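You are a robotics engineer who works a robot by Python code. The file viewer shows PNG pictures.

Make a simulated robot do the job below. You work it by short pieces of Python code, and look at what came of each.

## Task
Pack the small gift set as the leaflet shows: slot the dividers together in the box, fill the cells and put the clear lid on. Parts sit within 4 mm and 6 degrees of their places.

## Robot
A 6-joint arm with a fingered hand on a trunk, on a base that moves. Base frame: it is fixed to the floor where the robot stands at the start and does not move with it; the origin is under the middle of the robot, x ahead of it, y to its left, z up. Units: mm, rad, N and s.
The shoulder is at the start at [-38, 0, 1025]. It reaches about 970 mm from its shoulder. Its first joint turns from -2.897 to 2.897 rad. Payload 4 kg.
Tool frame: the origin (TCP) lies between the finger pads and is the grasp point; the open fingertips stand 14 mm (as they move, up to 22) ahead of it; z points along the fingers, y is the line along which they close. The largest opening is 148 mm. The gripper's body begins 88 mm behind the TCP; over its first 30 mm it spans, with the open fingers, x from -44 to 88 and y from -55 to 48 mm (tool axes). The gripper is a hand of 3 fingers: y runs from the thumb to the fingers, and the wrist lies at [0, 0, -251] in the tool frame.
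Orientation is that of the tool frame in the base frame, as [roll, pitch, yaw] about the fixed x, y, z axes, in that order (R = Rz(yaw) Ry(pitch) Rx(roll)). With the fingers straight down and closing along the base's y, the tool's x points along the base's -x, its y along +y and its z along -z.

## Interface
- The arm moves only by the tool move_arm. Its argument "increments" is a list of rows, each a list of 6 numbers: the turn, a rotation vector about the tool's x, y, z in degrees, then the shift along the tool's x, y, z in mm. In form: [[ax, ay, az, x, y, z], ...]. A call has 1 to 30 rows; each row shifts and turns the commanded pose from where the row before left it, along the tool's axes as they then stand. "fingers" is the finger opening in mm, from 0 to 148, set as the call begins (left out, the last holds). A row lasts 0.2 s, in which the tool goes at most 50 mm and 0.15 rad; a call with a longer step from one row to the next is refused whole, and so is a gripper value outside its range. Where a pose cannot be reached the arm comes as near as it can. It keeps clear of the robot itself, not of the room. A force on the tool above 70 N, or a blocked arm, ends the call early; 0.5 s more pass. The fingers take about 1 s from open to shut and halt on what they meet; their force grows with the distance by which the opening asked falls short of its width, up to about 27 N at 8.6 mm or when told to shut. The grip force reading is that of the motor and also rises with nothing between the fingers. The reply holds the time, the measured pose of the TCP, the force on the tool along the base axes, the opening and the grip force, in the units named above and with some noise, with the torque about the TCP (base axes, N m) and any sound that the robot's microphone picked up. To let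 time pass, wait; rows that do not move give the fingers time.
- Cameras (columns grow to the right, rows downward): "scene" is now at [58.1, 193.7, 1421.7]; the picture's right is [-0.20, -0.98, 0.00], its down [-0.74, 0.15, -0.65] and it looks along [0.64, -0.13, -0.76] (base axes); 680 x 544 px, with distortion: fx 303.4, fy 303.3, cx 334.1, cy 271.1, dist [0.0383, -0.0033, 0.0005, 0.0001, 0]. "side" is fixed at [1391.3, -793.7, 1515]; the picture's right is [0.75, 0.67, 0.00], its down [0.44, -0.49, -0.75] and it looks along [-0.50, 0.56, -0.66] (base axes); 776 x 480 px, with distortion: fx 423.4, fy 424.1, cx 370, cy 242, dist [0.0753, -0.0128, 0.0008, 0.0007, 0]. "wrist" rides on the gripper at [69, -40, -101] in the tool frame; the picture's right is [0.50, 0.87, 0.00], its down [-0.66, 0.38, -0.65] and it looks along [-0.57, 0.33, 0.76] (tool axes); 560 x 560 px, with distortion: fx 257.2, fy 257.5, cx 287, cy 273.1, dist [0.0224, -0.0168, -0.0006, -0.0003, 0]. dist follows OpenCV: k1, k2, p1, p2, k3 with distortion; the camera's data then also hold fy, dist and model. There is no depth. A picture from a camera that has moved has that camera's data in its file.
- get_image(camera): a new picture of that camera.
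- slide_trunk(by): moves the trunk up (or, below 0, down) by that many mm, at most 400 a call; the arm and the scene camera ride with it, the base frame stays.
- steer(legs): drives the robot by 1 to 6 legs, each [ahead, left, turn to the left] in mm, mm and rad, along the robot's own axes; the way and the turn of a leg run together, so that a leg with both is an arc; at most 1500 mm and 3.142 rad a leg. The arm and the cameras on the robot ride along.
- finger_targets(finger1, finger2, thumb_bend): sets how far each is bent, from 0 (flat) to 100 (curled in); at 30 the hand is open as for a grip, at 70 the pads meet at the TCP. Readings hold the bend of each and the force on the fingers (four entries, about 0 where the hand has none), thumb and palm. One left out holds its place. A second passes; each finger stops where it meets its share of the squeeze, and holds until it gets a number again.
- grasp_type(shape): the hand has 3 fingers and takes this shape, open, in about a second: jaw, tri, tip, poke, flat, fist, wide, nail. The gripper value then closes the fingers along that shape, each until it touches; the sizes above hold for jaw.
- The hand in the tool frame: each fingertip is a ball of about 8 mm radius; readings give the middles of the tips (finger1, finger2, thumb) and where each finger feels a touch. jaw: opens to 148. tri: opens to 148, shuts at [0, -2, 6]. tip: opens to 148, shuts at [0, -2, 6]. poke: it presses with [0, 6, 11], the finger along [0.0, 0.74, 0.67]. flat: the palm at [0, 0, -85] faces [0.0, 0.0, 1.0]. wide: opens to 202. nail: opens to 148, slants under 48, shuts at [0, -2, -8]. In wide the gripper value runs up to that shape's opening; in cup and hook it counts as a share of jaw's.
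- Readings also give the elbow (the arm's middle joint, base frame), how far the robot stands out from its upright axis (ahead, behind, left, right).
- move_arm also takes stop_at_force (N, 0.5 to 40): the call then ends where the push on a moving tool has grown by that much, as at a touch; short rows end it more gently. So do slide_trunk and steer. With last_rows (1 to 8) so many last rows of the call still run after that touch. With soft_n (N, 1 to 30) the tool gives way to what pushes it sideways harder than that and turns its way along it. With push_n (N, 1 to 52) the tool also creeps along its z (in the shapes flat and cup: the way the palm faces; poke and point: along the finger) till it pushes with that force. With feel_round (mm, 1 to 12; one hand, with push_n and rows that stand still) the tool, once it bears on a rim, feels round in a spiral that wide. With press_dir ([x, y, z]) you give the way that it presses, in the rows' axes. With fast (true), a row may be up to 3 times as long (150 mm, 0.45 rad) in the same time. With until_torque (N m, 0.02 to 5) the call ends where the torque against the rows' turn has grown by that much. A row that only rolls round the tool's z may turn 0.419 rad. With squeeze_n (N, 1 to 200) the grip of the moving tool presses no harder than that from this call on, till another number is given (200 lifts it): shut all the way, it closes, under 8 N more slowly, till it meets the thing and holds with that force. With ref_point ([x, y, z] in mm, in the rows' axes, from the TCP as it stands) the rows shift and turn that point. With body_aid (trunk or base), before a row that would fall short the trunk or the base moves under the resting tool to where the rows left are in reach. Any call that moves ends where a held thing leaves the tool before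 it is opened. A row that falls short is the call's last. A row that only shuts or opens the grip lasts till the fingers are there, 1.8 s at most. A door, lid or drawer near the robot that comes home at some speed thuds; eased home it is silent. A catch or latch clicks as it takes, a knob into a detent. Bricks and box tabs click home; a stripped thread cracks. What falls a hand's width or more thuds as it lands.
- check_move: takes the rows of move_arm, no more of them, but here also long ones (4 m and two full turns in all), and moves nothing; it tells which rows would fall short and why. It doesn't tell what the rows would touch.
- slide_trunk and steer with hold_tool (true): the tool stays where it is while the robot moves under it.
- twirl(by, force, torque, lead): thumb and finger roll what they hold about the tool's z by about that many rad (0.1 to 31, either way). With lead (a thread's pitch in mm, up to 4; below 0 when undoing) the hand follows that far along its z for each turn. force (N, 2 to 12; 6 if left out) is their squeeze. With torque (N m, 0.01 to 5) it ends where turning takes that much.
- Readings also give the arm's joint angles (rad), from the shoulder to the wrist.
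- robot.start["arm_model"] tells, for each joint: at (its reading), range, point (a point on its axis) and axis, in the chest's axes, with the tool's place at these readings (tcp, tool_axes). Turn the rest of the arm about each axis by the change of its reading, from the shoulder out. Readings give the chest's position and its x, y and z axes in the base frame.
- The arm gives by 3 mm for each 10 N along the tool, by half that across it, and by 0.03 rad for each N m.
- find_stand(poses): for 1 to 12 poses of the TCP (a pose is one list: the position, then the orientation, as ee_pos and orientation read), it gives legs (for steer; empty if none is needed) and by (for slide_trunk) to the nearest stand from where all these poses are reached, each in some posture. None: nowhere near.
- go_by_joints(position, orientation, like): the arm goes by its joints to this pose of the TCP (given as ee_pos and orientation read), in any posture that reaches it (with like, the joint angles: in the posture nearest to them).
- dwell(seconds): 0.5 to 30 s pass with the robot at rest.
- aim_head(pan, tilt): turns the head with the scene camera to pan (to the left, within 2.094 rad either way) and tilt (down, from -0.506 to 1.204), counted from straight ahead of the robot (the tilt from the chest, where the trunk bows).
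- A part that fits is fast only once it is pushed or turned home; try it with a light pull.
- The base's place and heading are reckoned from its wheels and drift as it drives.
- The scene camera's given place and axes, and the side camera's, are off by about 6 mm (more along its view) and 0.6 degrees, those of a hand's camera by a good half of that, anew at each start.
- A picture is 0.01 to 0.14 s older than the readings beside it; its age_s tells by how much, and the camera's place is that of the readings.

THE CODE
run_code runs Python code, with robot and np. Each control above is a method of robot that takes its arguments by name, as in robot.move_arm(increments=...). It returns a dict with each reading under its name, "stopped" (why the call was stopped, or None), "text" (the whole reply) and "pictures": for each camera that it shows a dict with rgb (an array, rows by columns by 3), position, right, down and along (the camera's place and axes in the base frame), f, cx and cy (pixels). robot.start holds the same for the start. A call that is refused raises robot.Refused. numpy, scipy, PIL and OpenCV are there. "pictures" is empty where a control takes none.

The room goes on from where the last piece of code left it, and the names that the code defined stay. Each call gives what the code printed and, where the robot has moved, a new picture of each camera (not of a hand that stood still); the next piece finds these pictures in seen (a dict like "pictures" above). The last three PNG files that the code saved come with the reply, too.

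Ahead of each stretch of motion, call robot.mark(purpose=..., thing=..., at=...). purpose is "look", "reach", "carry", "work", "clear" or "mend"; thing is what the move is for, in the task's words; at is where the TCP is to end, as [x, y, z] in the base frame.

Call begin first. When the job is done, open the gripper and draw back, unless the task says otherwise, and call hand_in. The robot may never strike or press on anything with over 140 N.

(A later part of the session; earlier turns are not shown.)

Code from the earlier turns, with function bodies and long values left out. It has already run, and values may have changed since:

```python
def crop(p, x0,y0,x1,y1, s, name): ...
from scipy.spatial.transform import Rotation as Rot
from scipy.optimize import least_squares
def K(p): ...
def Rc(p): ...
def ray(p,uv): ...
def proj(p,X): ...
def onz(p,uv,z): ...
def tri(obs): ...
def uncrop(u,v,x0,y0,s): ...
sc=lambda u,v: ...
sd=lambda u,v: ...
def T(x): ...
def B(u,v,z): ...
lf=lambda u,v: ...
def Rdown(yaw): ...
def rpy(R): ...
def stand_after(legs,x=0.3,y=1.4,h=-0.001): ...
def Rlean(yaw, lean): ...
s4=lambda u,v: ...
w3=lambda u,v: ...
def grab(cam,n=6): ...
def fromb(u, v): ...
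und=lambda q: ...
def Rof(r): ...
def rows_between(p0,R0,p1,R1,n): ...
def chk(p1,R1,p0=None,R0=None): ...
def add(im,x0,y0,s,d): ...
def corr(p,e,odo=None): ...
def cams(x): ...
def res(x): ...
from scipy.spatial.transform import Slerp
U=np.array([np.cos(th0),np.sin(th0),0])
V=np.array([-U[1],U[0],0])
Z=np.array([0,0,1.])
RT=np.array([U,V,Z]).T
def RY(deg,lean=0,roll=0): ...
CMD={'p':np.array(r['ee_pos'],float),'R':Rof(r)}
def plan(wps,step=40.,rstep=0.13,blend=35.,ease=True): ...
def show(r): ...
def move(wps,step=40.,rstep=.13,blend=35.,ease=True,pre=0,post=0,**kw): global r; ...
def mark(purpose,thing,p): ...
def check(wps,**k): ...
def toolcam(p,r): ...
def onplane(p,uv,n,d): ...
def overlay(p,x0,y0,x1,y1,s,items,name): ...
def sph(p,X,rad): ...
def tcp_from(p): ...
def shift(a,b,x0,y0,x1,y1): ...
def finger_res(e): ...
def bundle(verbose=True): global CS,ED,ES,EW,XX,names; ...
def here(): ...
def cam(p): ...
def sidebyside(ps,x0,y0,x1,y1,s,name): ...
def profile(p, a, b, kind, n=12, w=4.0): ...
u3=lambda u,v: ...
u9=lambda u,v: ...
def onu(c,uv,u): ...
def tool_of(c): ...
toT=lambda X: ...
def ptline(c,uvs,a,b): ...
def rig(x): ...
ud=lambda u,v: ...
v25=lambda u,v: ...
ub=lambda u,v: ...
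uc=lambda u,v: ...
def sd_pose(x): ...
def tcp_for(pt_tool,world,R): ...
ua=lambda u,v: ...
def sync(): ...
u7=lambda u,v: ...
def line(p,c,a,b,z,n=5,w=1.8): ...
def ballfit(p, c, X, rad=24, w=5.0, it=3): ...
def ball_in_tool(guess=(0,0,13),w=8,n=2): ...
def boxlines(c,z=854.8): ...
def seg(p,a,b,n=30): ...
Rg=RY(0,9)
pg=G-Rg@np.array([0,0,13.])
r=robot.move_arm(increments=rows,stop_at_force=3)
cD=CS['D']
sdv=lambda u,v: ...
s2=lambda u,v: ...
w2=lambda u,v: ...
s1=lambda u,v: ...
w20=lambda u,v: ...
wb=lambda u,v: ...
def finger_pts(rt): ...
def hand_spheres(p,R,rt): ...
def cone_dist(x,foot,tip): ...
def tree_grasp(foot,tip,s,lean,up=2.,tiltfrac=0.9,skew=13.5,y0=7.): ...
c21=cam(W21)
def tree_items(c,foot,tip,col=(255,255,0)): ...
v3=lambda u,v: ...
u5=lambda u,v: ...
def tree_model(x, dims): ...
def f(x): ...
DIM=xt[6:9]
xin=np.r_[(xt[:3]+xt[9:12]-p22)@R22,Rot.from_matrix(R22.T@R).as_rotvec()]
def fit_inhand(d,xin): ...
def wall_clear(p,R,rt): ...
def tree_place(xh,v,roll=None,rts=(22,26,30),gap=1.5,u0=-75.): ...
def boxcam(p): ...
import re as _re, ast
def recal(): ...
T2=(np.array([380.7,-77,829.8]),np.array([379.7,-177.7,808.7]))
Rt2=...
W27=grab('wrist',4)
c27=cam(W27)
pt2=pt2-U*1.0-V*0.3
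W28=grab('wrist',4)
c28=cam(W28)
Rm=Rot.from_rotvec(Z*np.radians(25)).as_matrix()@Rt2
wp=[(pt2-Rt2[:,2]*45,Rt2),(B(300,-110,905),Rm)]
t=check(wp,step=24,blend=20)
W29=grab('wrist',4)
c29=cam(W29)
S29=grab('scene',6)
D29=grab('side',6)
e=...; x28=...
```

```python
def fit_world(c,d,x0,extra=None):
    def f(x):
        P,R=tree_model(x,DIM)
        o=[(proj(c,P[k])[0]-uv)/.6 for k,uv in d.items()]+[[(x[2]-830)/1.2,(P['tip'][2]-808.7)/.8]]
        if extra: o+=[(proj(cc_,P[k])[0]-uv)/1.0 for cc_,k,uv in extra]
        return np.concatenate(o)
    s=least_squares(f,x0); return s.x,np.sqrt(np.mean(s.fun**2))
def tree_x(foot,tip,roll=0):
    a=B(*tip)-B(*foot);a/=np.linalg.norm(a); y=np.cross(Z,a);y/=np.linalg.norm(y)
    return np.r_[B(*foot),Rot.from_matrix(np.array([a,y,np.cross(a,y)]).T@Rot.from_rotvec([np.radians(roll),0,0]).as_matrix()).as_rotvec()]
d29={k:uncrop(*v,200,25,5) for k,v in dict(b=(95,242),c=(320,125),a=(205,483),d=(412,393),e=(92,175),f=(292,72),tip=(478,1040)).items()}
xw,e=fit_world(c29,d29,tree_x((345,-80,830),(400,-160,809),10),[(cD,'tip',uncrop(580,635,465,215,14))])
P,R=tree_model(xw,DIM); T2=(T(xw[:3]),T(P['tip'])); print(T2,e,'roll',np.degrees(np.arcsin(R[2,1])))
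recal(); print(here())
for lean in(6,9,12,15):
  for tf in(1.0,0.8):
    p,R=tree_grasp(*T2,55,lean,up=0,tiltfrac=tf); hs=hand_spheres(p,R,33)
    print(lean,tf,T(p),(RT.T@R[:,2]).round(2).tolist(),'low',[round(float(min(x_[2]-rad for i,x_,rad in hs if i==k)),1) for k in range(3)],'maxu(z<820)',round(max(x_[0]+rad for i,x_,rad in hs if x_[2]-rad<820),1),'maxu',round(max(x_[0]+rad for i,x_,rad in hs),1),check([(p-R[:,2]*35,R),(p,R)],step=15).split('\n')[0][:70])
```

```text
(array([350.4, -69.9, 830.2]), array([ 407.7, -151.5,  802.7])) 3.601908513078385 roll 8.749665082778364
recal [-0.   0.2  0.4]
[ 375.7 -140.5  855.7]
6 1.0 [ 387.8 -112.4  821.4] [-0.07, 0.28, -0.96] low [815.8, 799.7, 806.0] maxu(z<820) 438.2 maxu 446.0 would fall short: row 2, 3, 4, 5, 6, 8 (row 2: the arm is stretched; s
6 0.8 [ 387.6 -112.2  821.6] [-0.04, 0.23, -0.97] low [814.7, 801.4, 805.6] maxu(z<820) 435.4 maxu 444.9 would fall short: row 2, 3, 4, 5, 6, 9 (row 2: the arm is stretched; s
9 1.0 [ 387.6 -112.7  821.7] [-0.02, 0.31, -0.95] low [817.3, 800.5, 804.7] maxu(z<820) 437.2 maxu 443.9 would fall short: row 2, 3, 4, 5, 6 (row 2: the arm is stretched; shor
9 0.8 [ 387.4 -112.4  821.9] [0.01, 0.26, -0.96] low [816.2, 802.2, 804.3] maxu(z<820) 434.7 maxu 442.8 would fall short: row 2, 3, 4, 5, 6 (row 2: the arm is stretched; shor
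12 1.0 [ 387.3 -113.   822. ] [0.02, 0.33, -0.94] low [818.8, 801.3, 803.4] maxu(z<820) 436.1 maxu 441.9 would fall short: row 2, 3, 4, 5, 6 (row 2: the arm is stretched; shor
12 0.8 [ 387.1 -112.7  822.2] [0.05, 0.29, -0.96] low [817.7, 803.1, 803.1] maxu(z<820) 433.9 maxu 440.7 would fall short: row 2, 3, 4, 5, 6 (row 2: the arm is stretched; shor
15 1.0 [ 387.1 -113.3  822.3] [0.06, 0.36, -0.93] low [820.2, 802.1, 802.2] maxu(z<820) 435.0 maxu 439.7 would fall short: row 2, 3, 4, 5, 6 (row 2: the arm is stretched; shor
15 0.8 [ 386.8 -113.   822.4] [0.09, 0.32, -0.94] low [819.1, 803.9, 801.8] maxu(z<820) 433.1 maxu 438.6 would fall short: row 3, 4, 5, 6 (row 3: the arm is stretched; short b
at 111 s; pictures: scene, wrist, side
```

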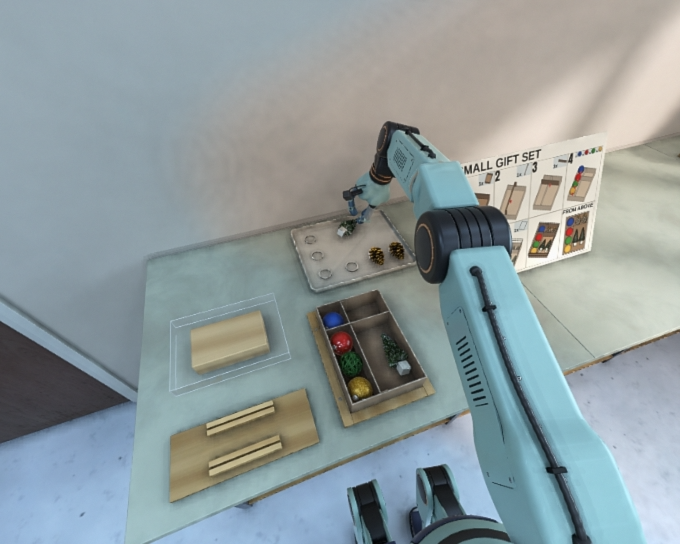

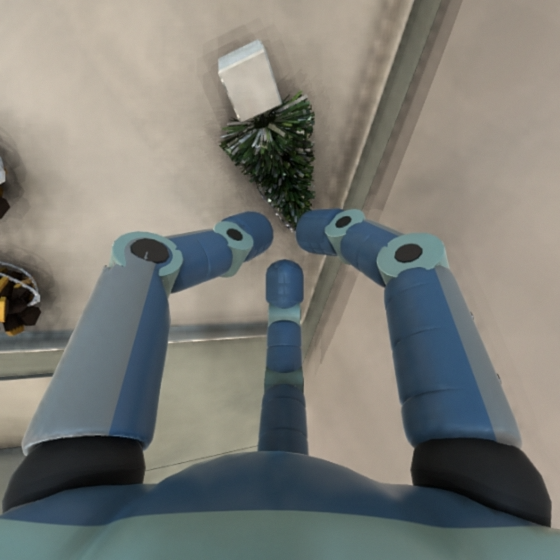

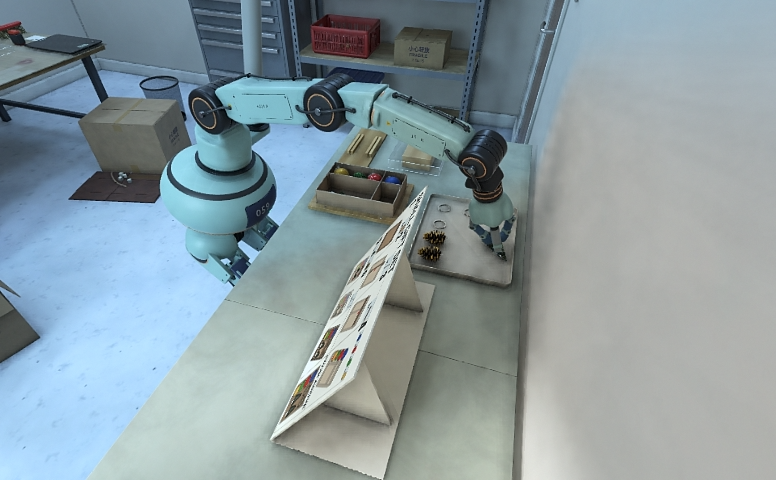

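```python
print('side tip',T(onz(cD,uncrop(580,635,465,215,14),808.7)),'wrist tip',T(onz(c29,d29['tip'],808.7)))
xw,e=fit_world(c29,d29,tree_x((345,-80,830),(400,-160,809),10))
P,R=tree_model(xw,DIM); T2=(T(xw[:3]),T(P['tip'])); print(T2,e,'roll',np.degrees(np.arcsin(R[2,1])))
print('rim',[T(onz(c29,q,815)) for q in [(409,15),(372,125),(320,268)]])
for lean,tf in[(10,.8),(14,.8),(14,.6),(17,.6),(17,.45)]:
    p,R=tree_grasp(*T2,55,lean,up=0,tiltfrac=tf); hs=hand_spheres(p,R,32)
    print(lean,tf,T(p),(RT.T@R[:,2]).round(2).tolist(),'low',[round(float(min(x_[2]-rad for i,x_,rad in hs if i==k)),1) for k in range(3)],'rimclear',round(min(np.hypot(429-x_[0],max(x_[2]-816,0))-rad for i,x_,rad in hs),1),check([(p-R[:,2]*35,R),(p,R)],step=15).split('\n')[0][:300])
    print('   ',robot.find_stand(poses=[list(p)+rpy(R),list(p-R[:,2]*35)+rpy(R)])['text'].replace('\n',' '))
overlay(W29,180,10,420,300,4,tree_items(c29,*T2),'a.png')
```

```text
side tip [ 411.3 -147.1  808.7] wrist tip [ 401.  -147.   808.7]
(array([350.5, -69.9, 830.1]), array([ 407.5, -151.6,  802.5])) 3.7140819953827604 roll 8.64836935997045
rim [array([426.3, -32.9, 815. ]), array([426.6, -78.1, 815. ]), array([ 424.2, -169.7,  815. ])]
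10 0.8 [ 387.3 -112.6  821.8] [0.02, 0.27, -0.96] low [816.3, 802.5, 803.9] rimclear -0.1 would fall short: row 2, 3, 4, 5, 6 (row 2: the arm is stretched; short by 3.0 mm and 0.07 rad; no clear posture reaches the last pose from here; it does with the base 200.0 mm ahead and 0.0 to the left; it does with the tool turned by [0.0, -0.506, -0.14] rad about the base axes; with body_aid the 
    legs: None by: None
14 0.8 [ 386.9 -112.9  822.2] [0.08, 0.31, -0.95] low [818.2, 803.6, 802.2] rimclear 1.2 would fall short: row 3, 4, 5, 6 (row 3: the arm is stretched; short by 4.0 mm and 0.105 rad; no clear posture reaches the last pose from here; it does with the base 100.0 mm ahead and 0.0 to the left; it does with the tool turned by [0.367, -0.349, -0.14] rad about the base axes; with body_aid the 
    legs: None by: None
14 0.6 [ 386.7 -112.6  822.4] [0.11, 0.27, -0.96] low [817.1, 805.3, 801.9] rimclear 2.9 would fall short: row 3, 4, 5, 6 (row 3: the arm is stretched; short by 4.0 mm and 0.105 rad; no clear posture reaches the last pose from here; it does with the base 100.0 mm ahead and 0.0 to the left; it does with the tool turned by [0.367, -0.349, -0.105] rad about the base axes; with body_aid the
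    legs: None by: None
17 0.6 [ 386.4 -112.9  822.6] [0.15, 0.29, -0.94] low [818.5, 806.1, 800.7] rimclear 4.0 would fall short: row 3, 4, 5, 6 (row 3: the arm is stretched; short by 3.0 mm and 0.052 rad; no clear posture reaches the last pose from here; it does with the base 100.0 mm ahead and 0.0 to the left; it does with the tool turned by [0.367, -0.349, -0.122] rad about the base axes; with body_aid the
    legs: None by: None
17 0.45 [ 386.2 -112.6  822.7] [0.17, 0.26, -0.95] low [817.7, 807.4, 800.4] rimclear 5.2 would fall short: row 4, 5, 6 (row 4: the arm is stretched; short by 3.0 mm and 0.052 rad; no clear posture reaches the last pose from here; it does with the base 100.0 mm ahead and 0.0 to the left; it does with the tool turned by [0.367, -0.349, -0.105] rad about the base axes; with body_aid the ro
    legs: None by: None
at 111 s; pictures: scene, wrist, side, a.png
```

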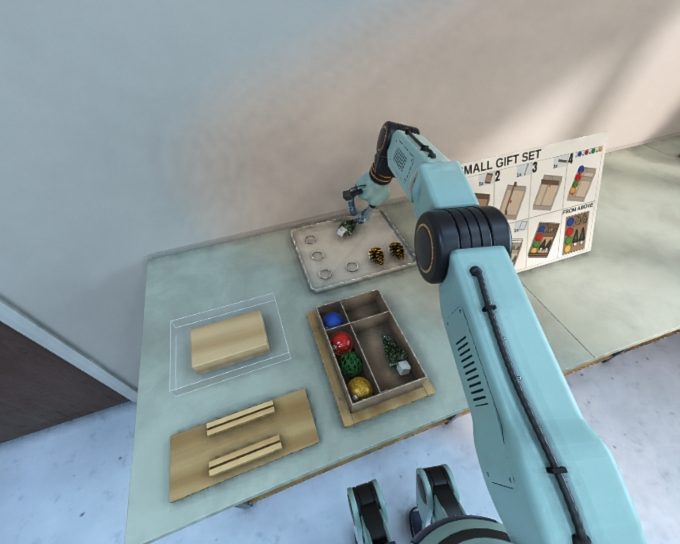

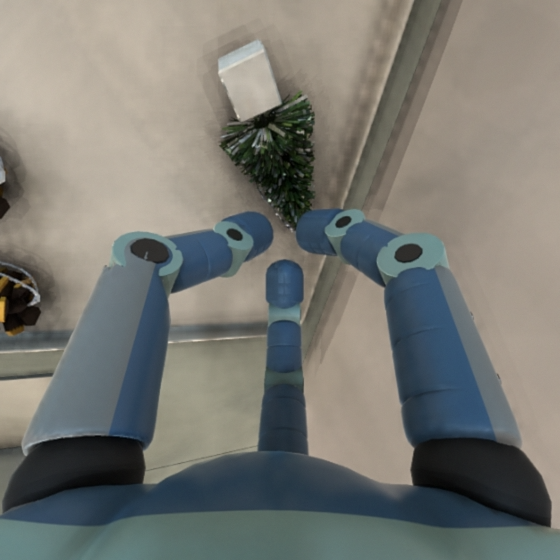

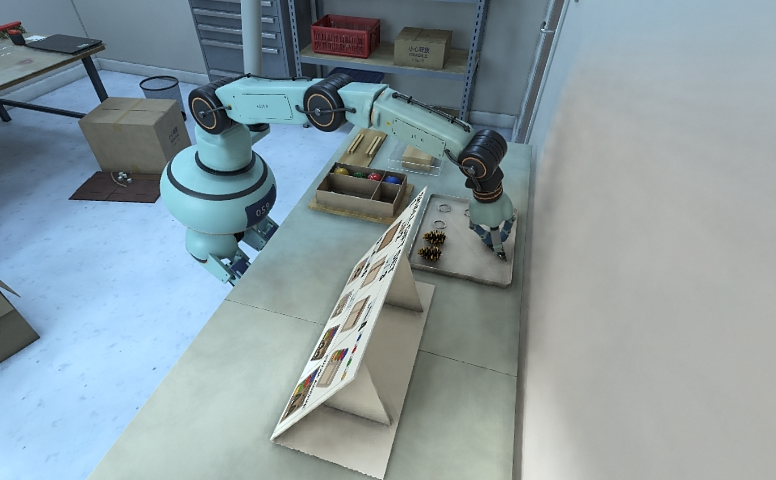

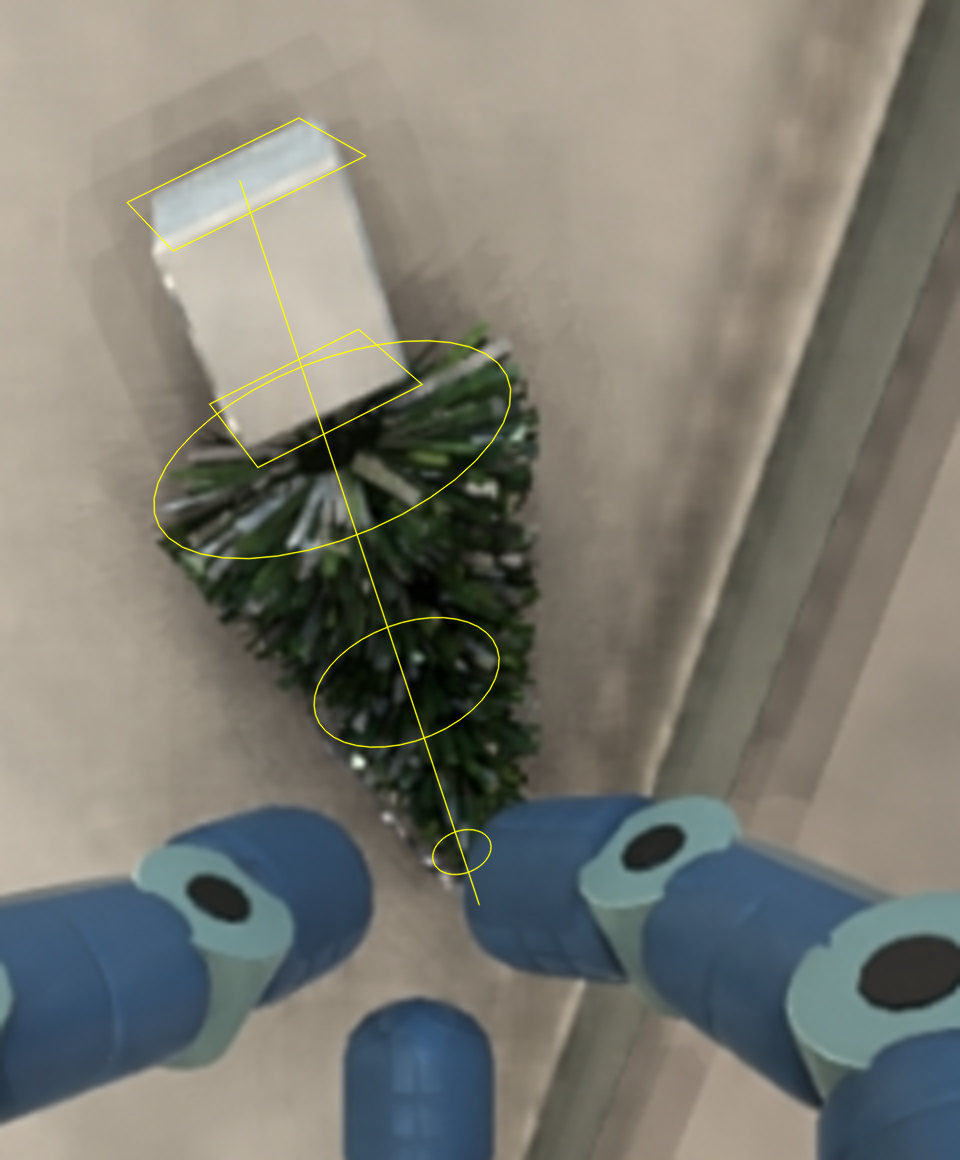

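```python
d29b={k:v for k,v in d29.items() if k!='tip'}
off=proj(cD,B(379.7,-177.7,808.7))[0]-np.array(uncrop(988,607,410,215,12)); print('side offset',off)
xw,e=fit_world(c29,d29b,tree_x((345,-80,830),(400,-160,809),10),[(cD,'tip',np.array(uncrop(580,635,465,215,14))+off)])
P,R=tree_model(xw,DIM); T2=(T(xw[:3]),T(P['tip'])); print(T2,e,'roll',np.degrees(np.arcsin(R[2,1])))
overlay(W29,180,10,420,300,4,tree_items(c29,*T2),'a.png')
SH=np.array(r['chest position'])+np.array(r['chest axes'])[0]*30; print('shoulder',T(SH))
wd=lambda p,R:np.linalg.norm(p-R[:,2]*251-SH)
print('known ok',wd(pt2,Rt2),wd(*tree_grasp(np.array([380.7,-77,829.8]),np.array([379.7,-177.7,808.7]),56,14,up=3)),wd(pg,Rg),'stretched',wd(*tool_of(c21)))
def contacts(p,R,foot,tip,rt=(21,21,25)):
    f=B(*foot);t=B(*tip);a=(t-f)/np.linalg.norm(t-f); s_=np.cross(Z,a);s_/=np.linalg.norm(s_); n=np.cross(a,s_); out=[]
    for ang,rr in zip((30,150,-90),rt):
        q=p+R@np.array([rr*np.cos(np.radians(ang)),rr*np.sin(np.radians(ang)),5.8])-f
        out.append((round(float(q@a)),round(float(np.degrees(np.arctan2(q@n,abs(q@s_)))))))
    return out
for s_ in(52,55):
 for lean in(17,20,23):
  for tf in(.6,.4,.2):
    p,R=tree_grasp(*T2,s_,lean,up=-0.5,tiltfrac=tf); hs=hand_spheres(p,R,31)
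    print(s_,lean,tf,'wd',round(wd(p,R),1),contacts(p,R,*T2),'low',[round(float(min(x_[2]-rad for i,x_,rad in hs if i==k)),1) for k in range(3)],'rim',round(min(np.hypot(426-x_[0],max(x_[2]-816,0))-rad for i,x_,rad in hs),1))
```

```text
side offset [-0.8  0.5]
(array([350.4, -70.1, 830.5]), array([ 412.5, -149.7,  808.5])) 0.7100719468091595 roll 12.544291207301832
shoulder [-382.1  -20.5 1027.1]
known ok 719.1128491188911 724.4287042472603 721.6363458915611 stretched 721.9399683582604
52 17 0.6 wd 748.1 [(38, 13), (73, 22), (48, -20)] low [821.1, 810.8, 804.2] rim 3.7
52 17 0.4 wd 740.2 [(38, 11), (73, 26), (49, -20)] low [820.3, 812.1, 804.0] rim 4.7
52 17 0.2 wd 732.2 [(38, 9), (73, 29), (49, -21)] low [819.4, 813.5, 803.7] rim 5.8
52 20 0.6 wd 739.4 [(38, 16), (73, 25), (48, -23)] low [822.5, 811.6, 803.1] rim 4.4
52 20 0.4 wd 731.5 [(38, 14), (73, 29), (49, -23)] low [821.7, 812.9, 802.8] rim 5.4
52 20 0.2 wd 723.5 [(37, 12), (73, 32), (49, -24)] low [820.8, 814.3, 802.5] rim 6.3
52 23 0.6 wd 730.9 [(38, 19), (73, 28), (48, -26)] low [823.9, 812.3, 802.0] rim 5.1
52 23 0.4 wd 723.0 [(38, 17), (73, 31), (49, -26)] low [823.0, 813.7, 801.7] rim 6.1
52 23 0.2 wd 715.1 [(37, 15), (73, 34), (49, -26)] low [822.2, 815.0, 801.4] rim 6.8
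55 17 0.6 wd 750.4 [(41, 13), (76, 22), (51, -20)] low [820.5, 810.1, 803.6] rim 1.8
55 17 0.4 wd 742.4 [(41, 11), (76, 26), (52, -20)] low [819.6, 811.5, 803.3] rim 2.9
55 17 0.2 wd 734.4 [(41, 9), (76, 29), (52, -21)] low [818.7, 812.8, 803.1] rim 3.9
55 20 0.6 wd 741.7 [(41, 16), (76, 25), (51, -23)] low [821.9, 810.9, 802.4] rim 2.5
55 20 0.4 wd 733.7 [(41, 14), (76, 29), (52, -23)] low [821.0, 812.3, 802.2] rim 3.7
55 20 0.2 wd 725.7 [(40, 12), (76, 32), (52, -24)] low [820.2, 813.6, 801.9] rim 4.4
55 23 0.6 wd 733.2 [(41, 19), (76, 28), (51, -26)] low [823.2, 811.7, 801.3] rim 3.3
55 23 0.4 wd 725.3 [(41, 17), (76, 31), (52, -26)] low [822.4, 813.0, 801.0] rim 4.2
55 23 0.2 wd 717.4 [(40, 15), (76, 34), (52, -26)] low [821.5, 814.4, 800.8] rim 4.9
at 111 s; pictures: a.png
```

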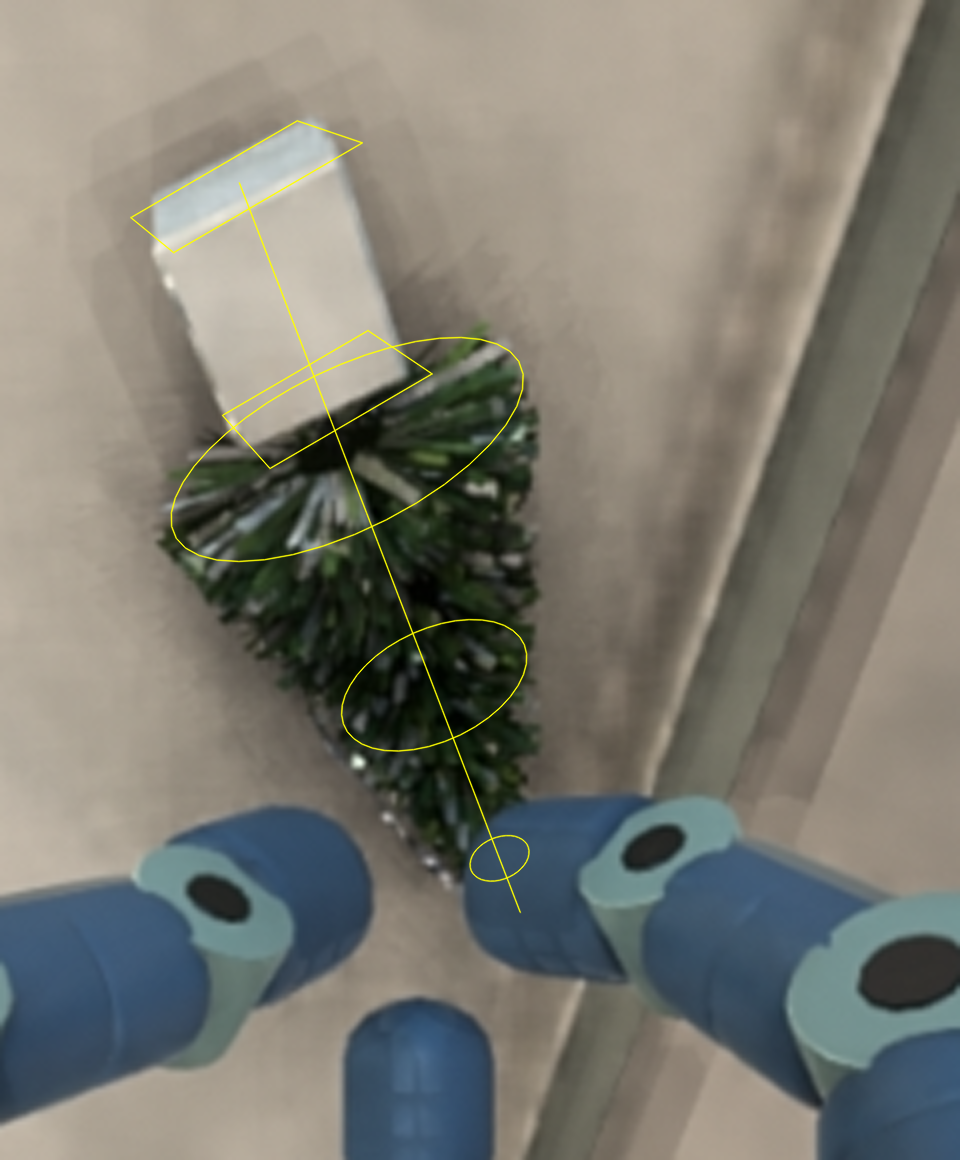

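```python
best=None
for s_,lean,tf in[(50,20,.25),(50,20,.2),(50,21,.2),(49,21,.2),(49,22,.2)]:
    p,R=tree_grasp(*T2,s_,lean,up=0.0,tiltfrac=tf,y0=7.5); hs=hand_spheres(p,R,33)
    t=check([(p-R[:,2]*35,R),(p,R)],step=15)
    print(s_,lean,tf,'wd',round(wd(p,R),1),contacts(p,R,*T2,rt=(23,23,26)),'low',[round(float(min(x_[2]-rad for i,x_,rad in hs if i==k)),1) for k in range(3)],'own',[round(float(min(cone_dist(x_,*T2)-rad for i,x_,rad in hs if i==k)),1) for k in range(3)],t[:30])
    if best is None and t.startswith('every') and wd(p,R)<722: best=(p,R)
pt2,Rt2=best; print(T(pt2))
pre=pt2-Rt2[:,2]*36
sl=Slerp([0,1],Rot.from_matrix([CMD['R'],Rt2]))
print('path clearance',[round(min(cone_dist(x_,*T2)-rad for i,x_,rad in hand_spheres(CMD['p']+(pre-CMD['p'])*t,sl(t).as_matrix(),rt)),1) for t,rt in[(0,15),(.25,24),(.5,33),(.75,33),(1,33)]])
mark('mend','tree',pt2)
move([(pre,Rt2)],step=25,fingers=53,post=1)
W30=grab('wrist',4); c30=cam(W30)
overlay(W30,160,40,420,340,4,tree_items(c30,*T2),'a.png')
```

```text
50 20 0.25 wd 724.4 [(34, 14), (73, 33), (47, -22)] low [822.6, 815.1, 803.0] own [-0.4, 3.2, 0.4] every row is in reach
fingerti
50 20 0.2 wd 722.4 [(34, 14), (73, 34), (47, -22)] low [822.4, 815.4, 803.0] own [-0.4, 3.4, 0.4] every row is in reach
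fingerti
50 21 0.2 wd 719.5 [(34, 15), (73, 35), (47, -23)] low [822.9, 815.7, 802.5] own [-0.5, 3.5, 0.4] every row is in reach
fingerti
49 21 0.2 wd 718.8 [(33, 15), (72, 35), (46, -23)] low [823.1, 815.9, 802.8] own [-0.8, 3.2, 0.2] every row is in reach
fingerti
49 22 0.2 wd 716.0 [(33, 16), (72, 36), (46, -24)] low [823.6, 816.2, 802.4] own [-0.8, 3.3, 0.2] every row is in reach
fingerti
[ 385.5 -107.3  827.8]
path clearance [np.float64(18.3), np.float64(17.3), np.float64(17.6), np.float64(14.7), np.float64(13.3)]
t 113.1 tcp [ 376.6 -117.   860.4] err [ 0.4 -0.5 -1. ] rot err [0.24, -0.06, 0.0] F [ 1.3 -0.  -0.3] M [0.01, 0.02, 0.01] w 52.8 grip 0.1 [0.1, 0.0, 0.1, 0.0, 0.0, 0.0] tips [[30.3, 16.7, 5.8], [-30.3, 16.6, 7.0], [0.2, -34.8, 6.1]] j [0.096, 1.042, 0.0, 0.517, 0.354, 1.211, -0.742] stopped None
   > joints allow a turn about the tool's z of: [3.665, -2.269]
at 113 s; pictures: scene, wrist, side, a.png
```

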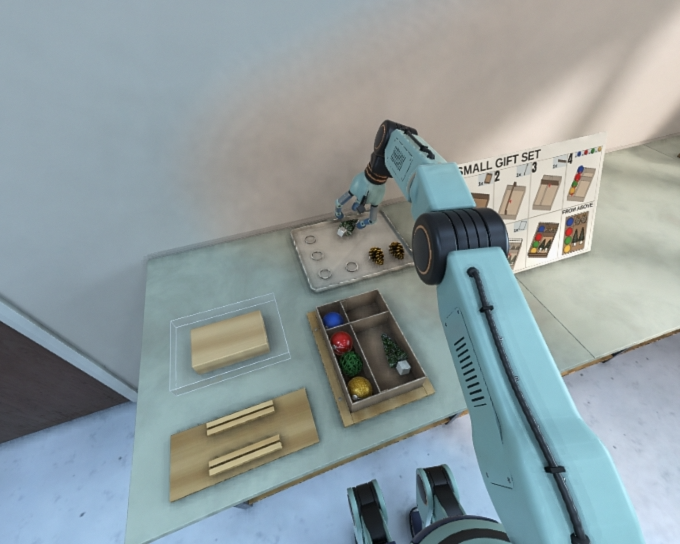

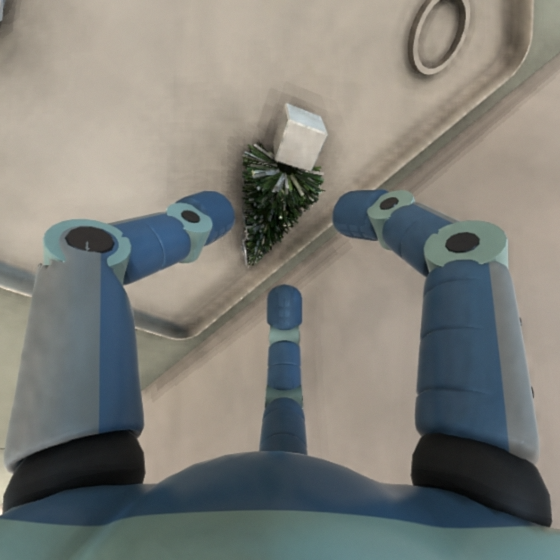

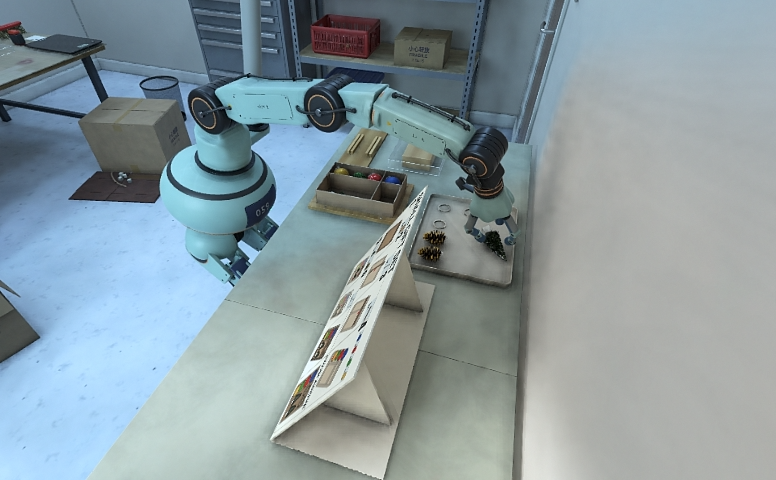

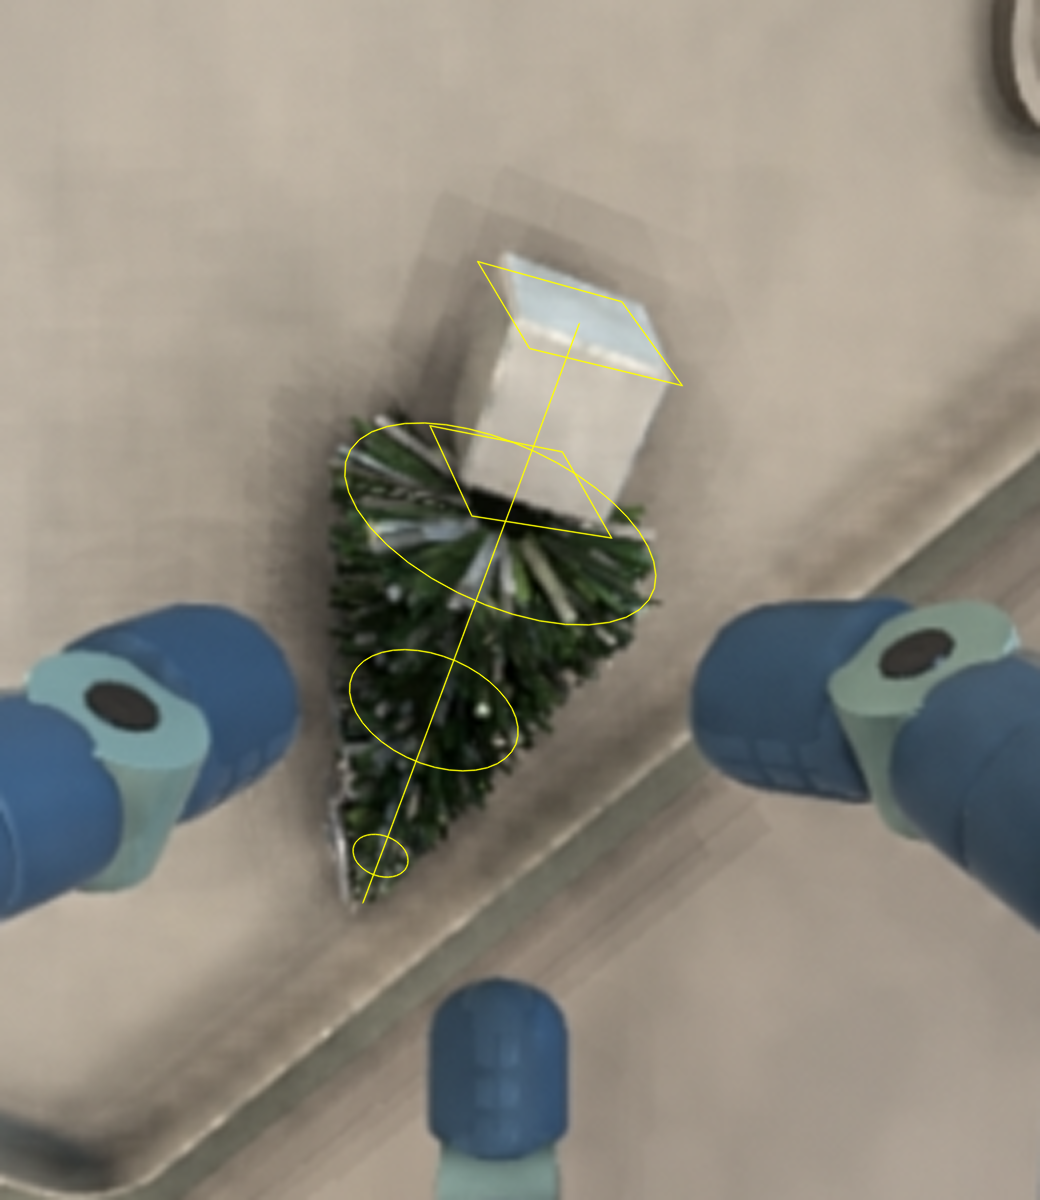

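```python
import inspect
print(T2, T(pt2), Rt2)
print(CMD)
```

```text
(array([350.4, -70.1, 830.5]), array([ 412.5, -149.7,  808.5])) [ 385.5 -107.3  827.8] [[-0.8  0.6  0.1]
 [ 0.6  0.7  0.3]
 [ 0.1  0.3 -0.9]]
{'p': array([1101.8,   -8.1,  861.4]), 'R': array([[-0.8,  0.6,  0.1],
       [ 0.6,  0.7,  0.3],
       [ 0.1,  0.3, -0.9]])}
at 113 s; pictures: none, as the robot has not moved
```

```python
np.set_printoptions(precision=2,suppress=True)
print(r['text'])
print('here',here(), T(np.array(r['ee_pos'])))
print(contacts(pt2,Rt2,*T2))
for rt in (21,26,34.5):
    print(rt,[ (i,x_.round(1),rad) for i,x_,rad in hand_spheres(pt2,Rt2,rt) if x_[2]<835])
W31=grab('wrist',4); c31=cam(W31)
overlay(W31,120,60,440,380,3,tree_items(c31,*T2),'a.png')
```

```text
t: 113.1
ee_pos: [1102.4, -8.4, 860.4]
orientation: [2.791, -0.129, 2.443]
ft_force: [1.2, 0.5, -0.3]
ft_torque: [0.0, 0.02, 0.01]
width: 52.8
finger_force: 0.1
shape: jaw
bend: [56.0, 56.0, 56.0]
finger forces: [0.1, 0.0, 0.1, 0.0, 0.0, 0.0]
fingertips: [[30.3, 16.7, 5.8], [-30.3, 16.6, 7.0], [0.2, -34.8, 6.1]]
joint angles: [0.096, 1.042, 0.0, 0.517, 0.354, 1.211, -0.742]
elbow: [728.3, -161.8, 1117.9]
joints allow a turn about the tool's z of: [3.665, -2.269]
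trunk travel left (down, up): [-178.0, 139.0]
robot x, y, heading: [406.5, -225.5, 0.295]
stands out: [785.0, 312.0, 348.0, 260.0]
chest position: [344.0, -246.3, 1032.7]
chest axes: [[0.94, 0.2854, -0.1868], [-0.2905, 0.9569, 0.0001], [0.1787, 0.0542, 0.9824]]
head pan, tilt: [-0.202, 0.86]
stops so far: 1
here [ 376.17 -116.41  861.4 ] [ 376.6  -116.95  860.4 ]
[(35, 15), (71, 34), (47, -23)]
21 [(0, array([388.4, -85.8, 828.2]), np.float64(8.7)), (0, array([387.6, -82.8, 833.1]), np.float64(8.975)), (1, array([ 403.8, -118.4,  823.7]), np.float64(8.7)), (1, array([ 406.1, -121.9,  827.6]), np.float64(8.975)), (1, array([ 408.4, -125.3,  831.6]), np.float64(9.25)), (2, array([ 368.7, -113.5,  815.3]), np.float64(8.7)), (2, array([ 364.1, -116. ,  817.6]), np.float64(8.975)), (2, array([ 359.4, -118.5,  819.9]), np.float64(9.25)), (2, array([ 354.8, -121. ,  822.1]), np.float64(9.525)), (2, array([ 350.2, -123.5,  824.4]), np.float64(9.8)), (2, array([ 350.2, -123.5,  824.4]), np.float64(9.8)), (2, array([ 345.5, -126.6,  830.5]), np.float64(10.100000000000001))]
26 [(0, array([388.7, -81. , 829.6]), np.float64(8.7)), (0, array([387.9, -78.1, 834.5]), np.float64(8.975)), (1, array([ 407.8, -121.4,  824. ]), np.float64(8.7)), (1, array([ 410. , -124.8,  828. ]), np.float64(8.975)), (1, array([ 412.3, -128.3,  832. ]), np.float64(9.25)), (2, array([ 364.4, -115.3,  813.6]), np.float64(8.7)), (2, array([ 359.8, -117.8,  816. ]), np.float64(8.975)), (2, array([ 355.2, -120.3,  818.3]), np.float64(9.25)), (2, array([ 350.6, -122.8,  820.7]), np.float64(9.525)), (2, array([ 346. , -125.3,  823. ]), np.float64(9.8)), (2, array([ 346. , -125.3,  823. ]), np.float64(9.8)), (2, array([ 341.6, -128.2,  829.3]), np.float64(10.100000000000001))]
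34.5 [(0, array([389.3, -72.8, 832. ]), np.float64(8.7)), (1, array([ 414.6, -126.4,  824.5]), np.float64(8.7)), (1, array([ 416.5, -129.7,  828.6]), np.float64(8.975)), (1, array([ 418.5, -133. ,  832.7]), np.float64(9.25)), (2, array([ 357. , -118.4,  810.7]), np.float64(8.7)), (2, array([ 352.7, -120.8,  813.3]), np.float64(8.975)), (2, array([ 348.3, -123.2,  815.9]), np.float64(9.25)), (2, array([ 344. , -125.6,  818.5]), np.float64(9.525)), (2, array([ 339.7, -128. ,  821.1]), np.float64(9.8)), (2, array([ 339.7, -128. ,  821.1]), np.float64(9.8)), (2, array([ 335.8, -130.8,  827.7]), np.float64(10.100000000000001)), (2, array([ 331.9, -133.6,  834.4]), np.float64(10.4))]
at 113 s; pictures: a.png
```

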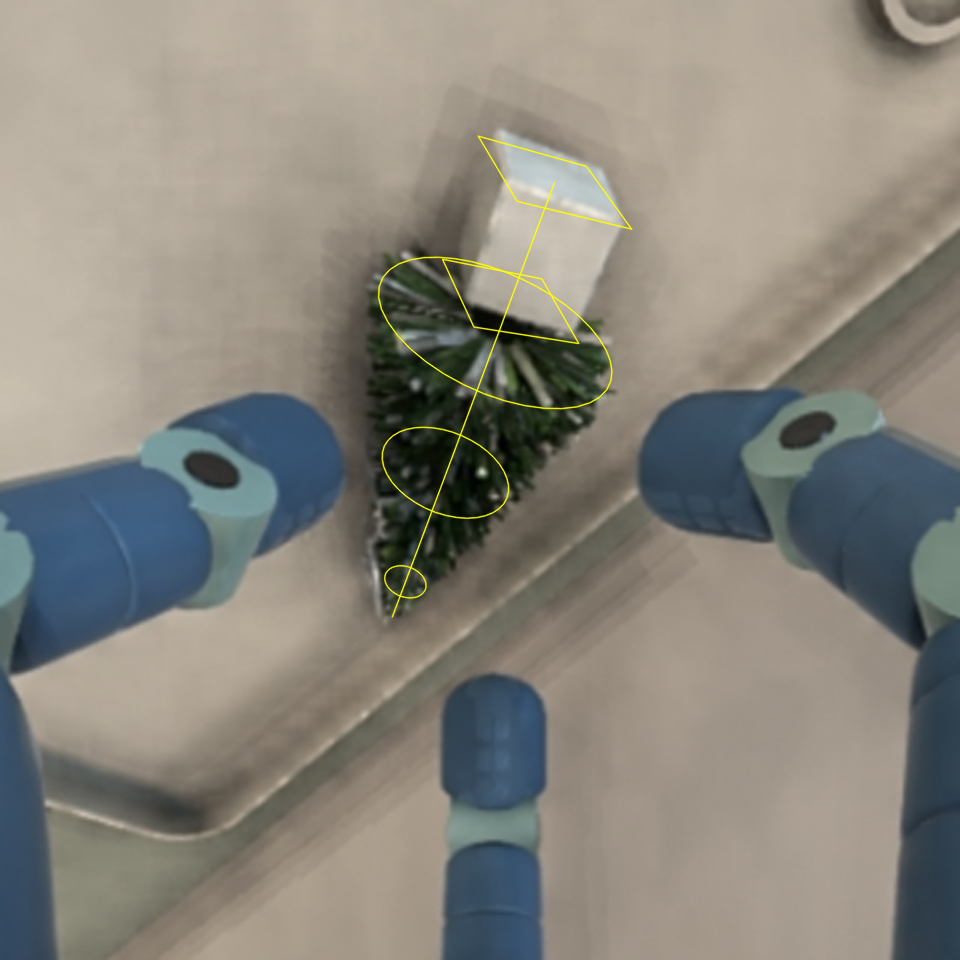

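```python
mark('mend','second tree',pt2)
move([(pt2,Rt2)],step=5,ease=False,stop_at_force=2.5)
W32=grab('wrist',4); c32=cam(W32)
overlay(W32,120,60,440,380,3,tree_items(c32,*T2),'a.png')
pm,Rm=tool_of(c32)
print('tool from cam',T(pm), Rm.T@(B(*T2[0])-pm), Rm.T@(B(*T2[1])-pm))
pm=np.array(r['ee_pos']);Rm=Rof(r)
print('tool from reading',T(pm), Rm.T@(B(*T2[0])-pm), Rm.T@(B(*T2[1])-pm))
```

```text
t 115.5 tcp [ 384.   -108.03  830.9 ] err [-1.46 -0.69  3.08] rot err [0.16, -0.16, -0.06] F [-0.26 -0.32  1.4 ] M [-0.02, 0.02, 0.01] w 52.9 grip 0.1 [0.1, 0.0, 0.0, 0.0, 0.8, 0.0] tips [[30.3, 16.7, 5.8], [-30.3, 16.6, 7.0], [0.0, -34.0, 6.4]] j [0.08, 1.121, 0.0, 0.442, 0.349, 1.203, -0.724] stopped stopped in row 8: the force on the tool changed by as much as was asked; the commanded pose now lies on the row's line, as far along as the tool got
   > touch: [-, -, [-4.7, -37.1, 14.8]]
   > joints allow a turn about the tool's z of: [3.665, -2.269]
   > stopped in row 8: the force on the tool changed by as much as was asked; the commanded pose now lies on the row's line, as far along as the tool got
tool from cam [ 384.22 -106.78  831.02] [ 47.13 -16.37   1.3 ] [-53.48   1.55  17.13]
tool from reading [ 384.   -108.03  830.9 ] [ 48.22 -15.61   1.25] [-52.34   2.07  17.69]
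at 115 s; pictures: scene, wrist, side, a.png
```

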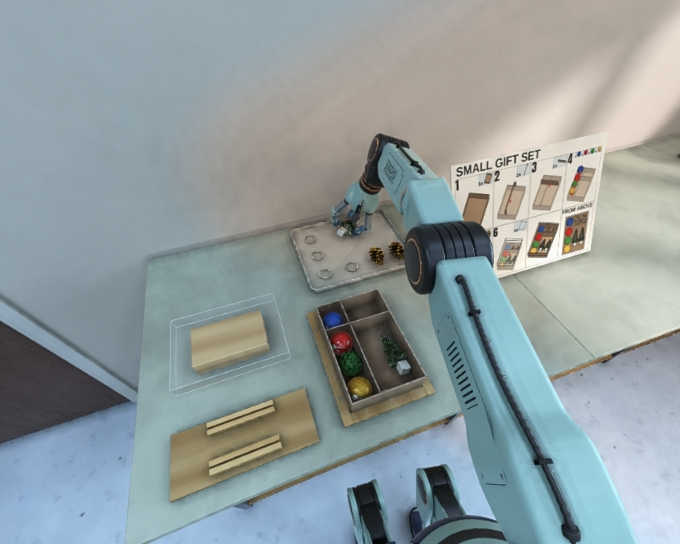

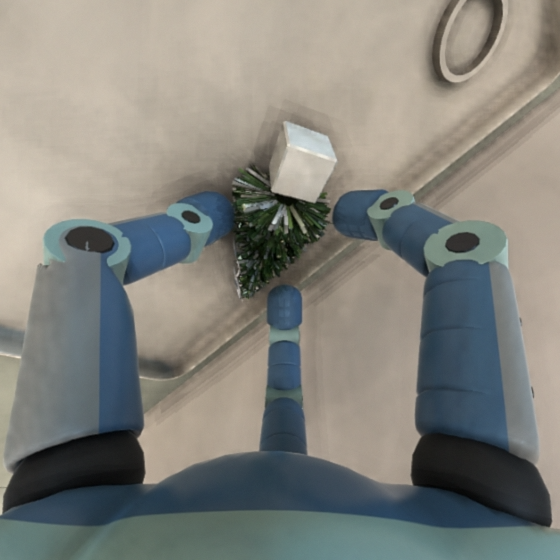

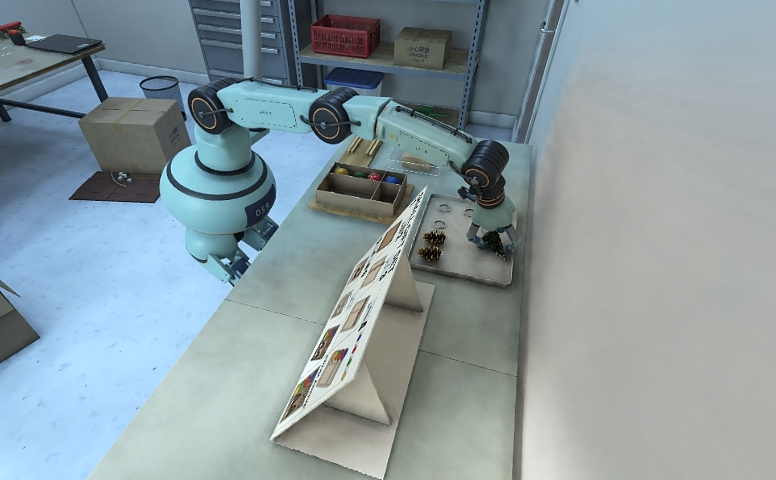

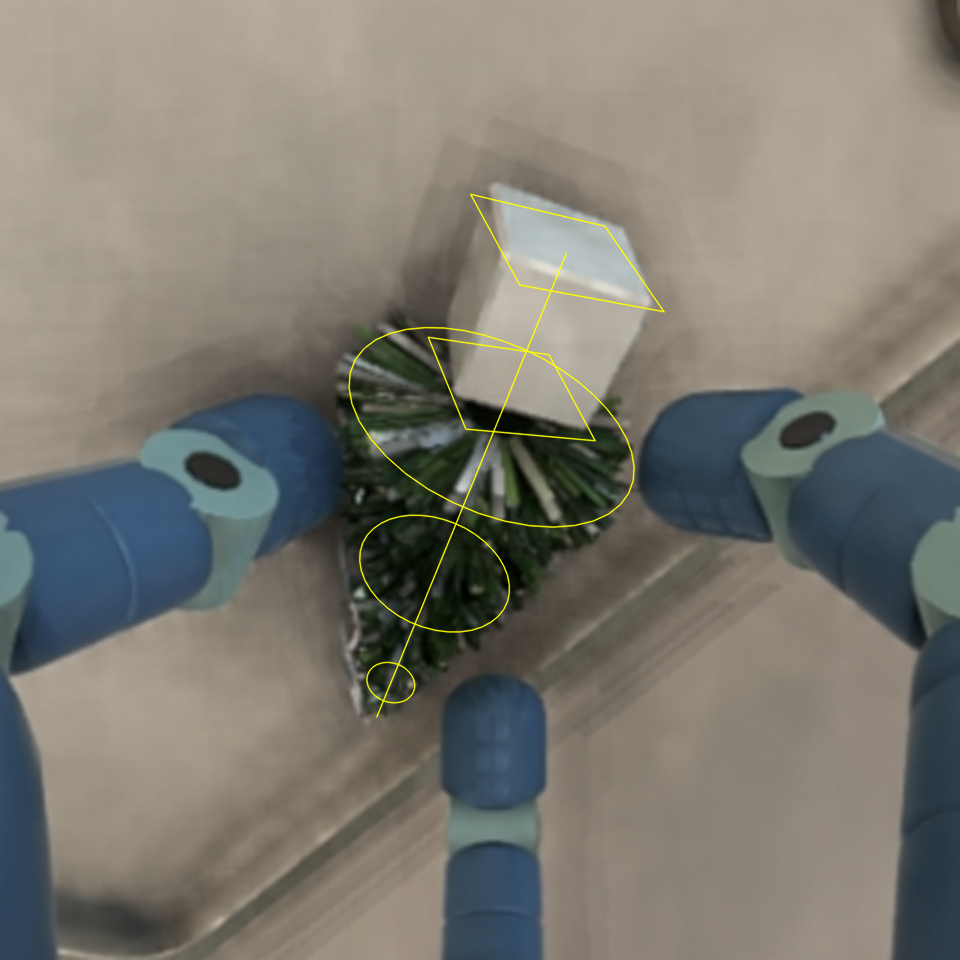

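```python
print('floor touch',T(np.array(r['ee_pos'])+Rof(r)@np.array([-4.7,-37.1,14.8])))
CMD['R']=Rt2.copy(); recal()
pg=np.array(r['ee_pos'])+Rt2[:,2]*3.6
print('cmd',here(),'goal',T(pg), 'wd',wd(pg,Rt2))
pg=CMD['p']+Rt2[:,2]*3.4
print(check([(pg,Rt2)],step=1.0,ease=False))
```

```text
floor touch [ 357.65 -121.87  803.85]
recal [ 0.92 -0.2   0.81]
cmd [ 384.92 -108.23  831.71] goal [ 384.93 -107.12  827.54] wd 718.9637073204564
every row is in reach
fingertips at the last pose, as now bent (base frame): [[1095.0, 37.0, 832.0], [1141.0, -1.0, 824.0], [1086.0, -17.0, 811.0]]
at 115 s; pictures: scene, wrist, side
```

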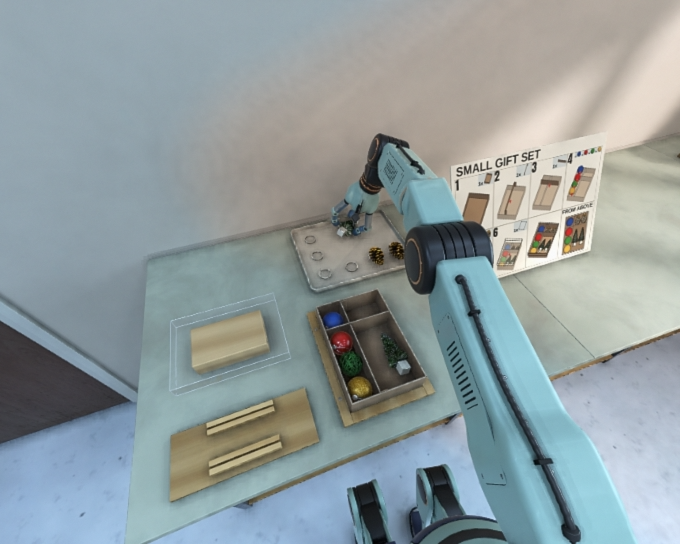

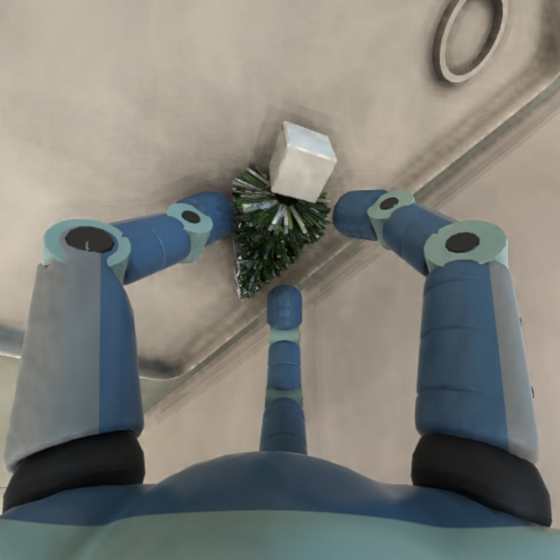

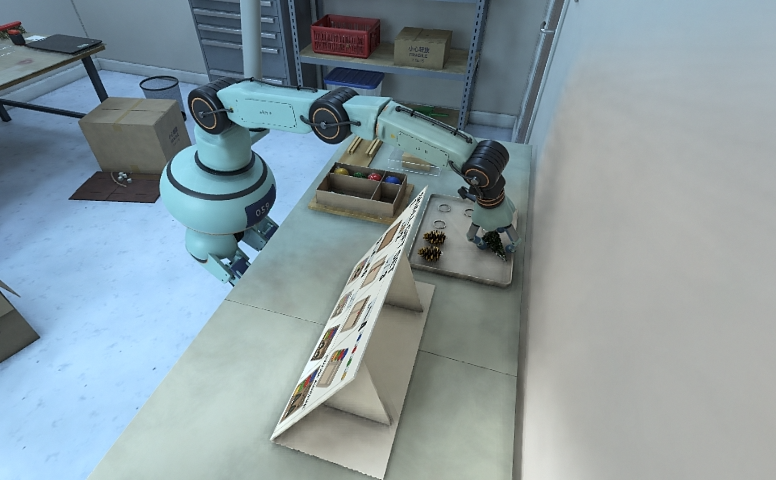

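```python
pg=CMD['p']+Rt2[:,2]*3.7
mark('mend','second tree',pg)
move([(pg,Rt2)],step=1.0,ease=False,post=2,fingers=10,squeeze_n=5)
W33=grab('wrist',4); c33=cam(W33)
overlay(W33,120,60,440,380,3,tree_items(c33,*T2),'a.png')
crop(W33,220,85,380,245,5,'b.png')
```

```text
t 117.0 tcp [ 386.48 -108.62  830.8 ] err [ 0.6  -1.32  2.54] rot err [0.24, -0.19, -0.13] F [-0.8 -1.5  4.9] M [-0.05, 0.03, 0.01] w 31.0 grip 5.0 [3.7, 3.9, 0.0, 0.0, 6.2, 0.1] tips [[19.4, 12.3, 4.9], [-15.7, 10.7, 4.1], [0.7, -24.1, 6.0]] j [0.08, 1.143, 0.0, 0.396, 0.346, 1.222, -0.716] stopped None
   > mean force: [-0.53, -1.32, 5.81]
   > touch: [[18.8, 6.7, 5.6], [-17.0, 7.6, 13.1], [3.2, -20.9, 9.0]]
   > joints allow a turn about the tool's z of: [3.665, -2.269]
at 117 s; pictures: scene, wrist, side, a.png, b.png
```

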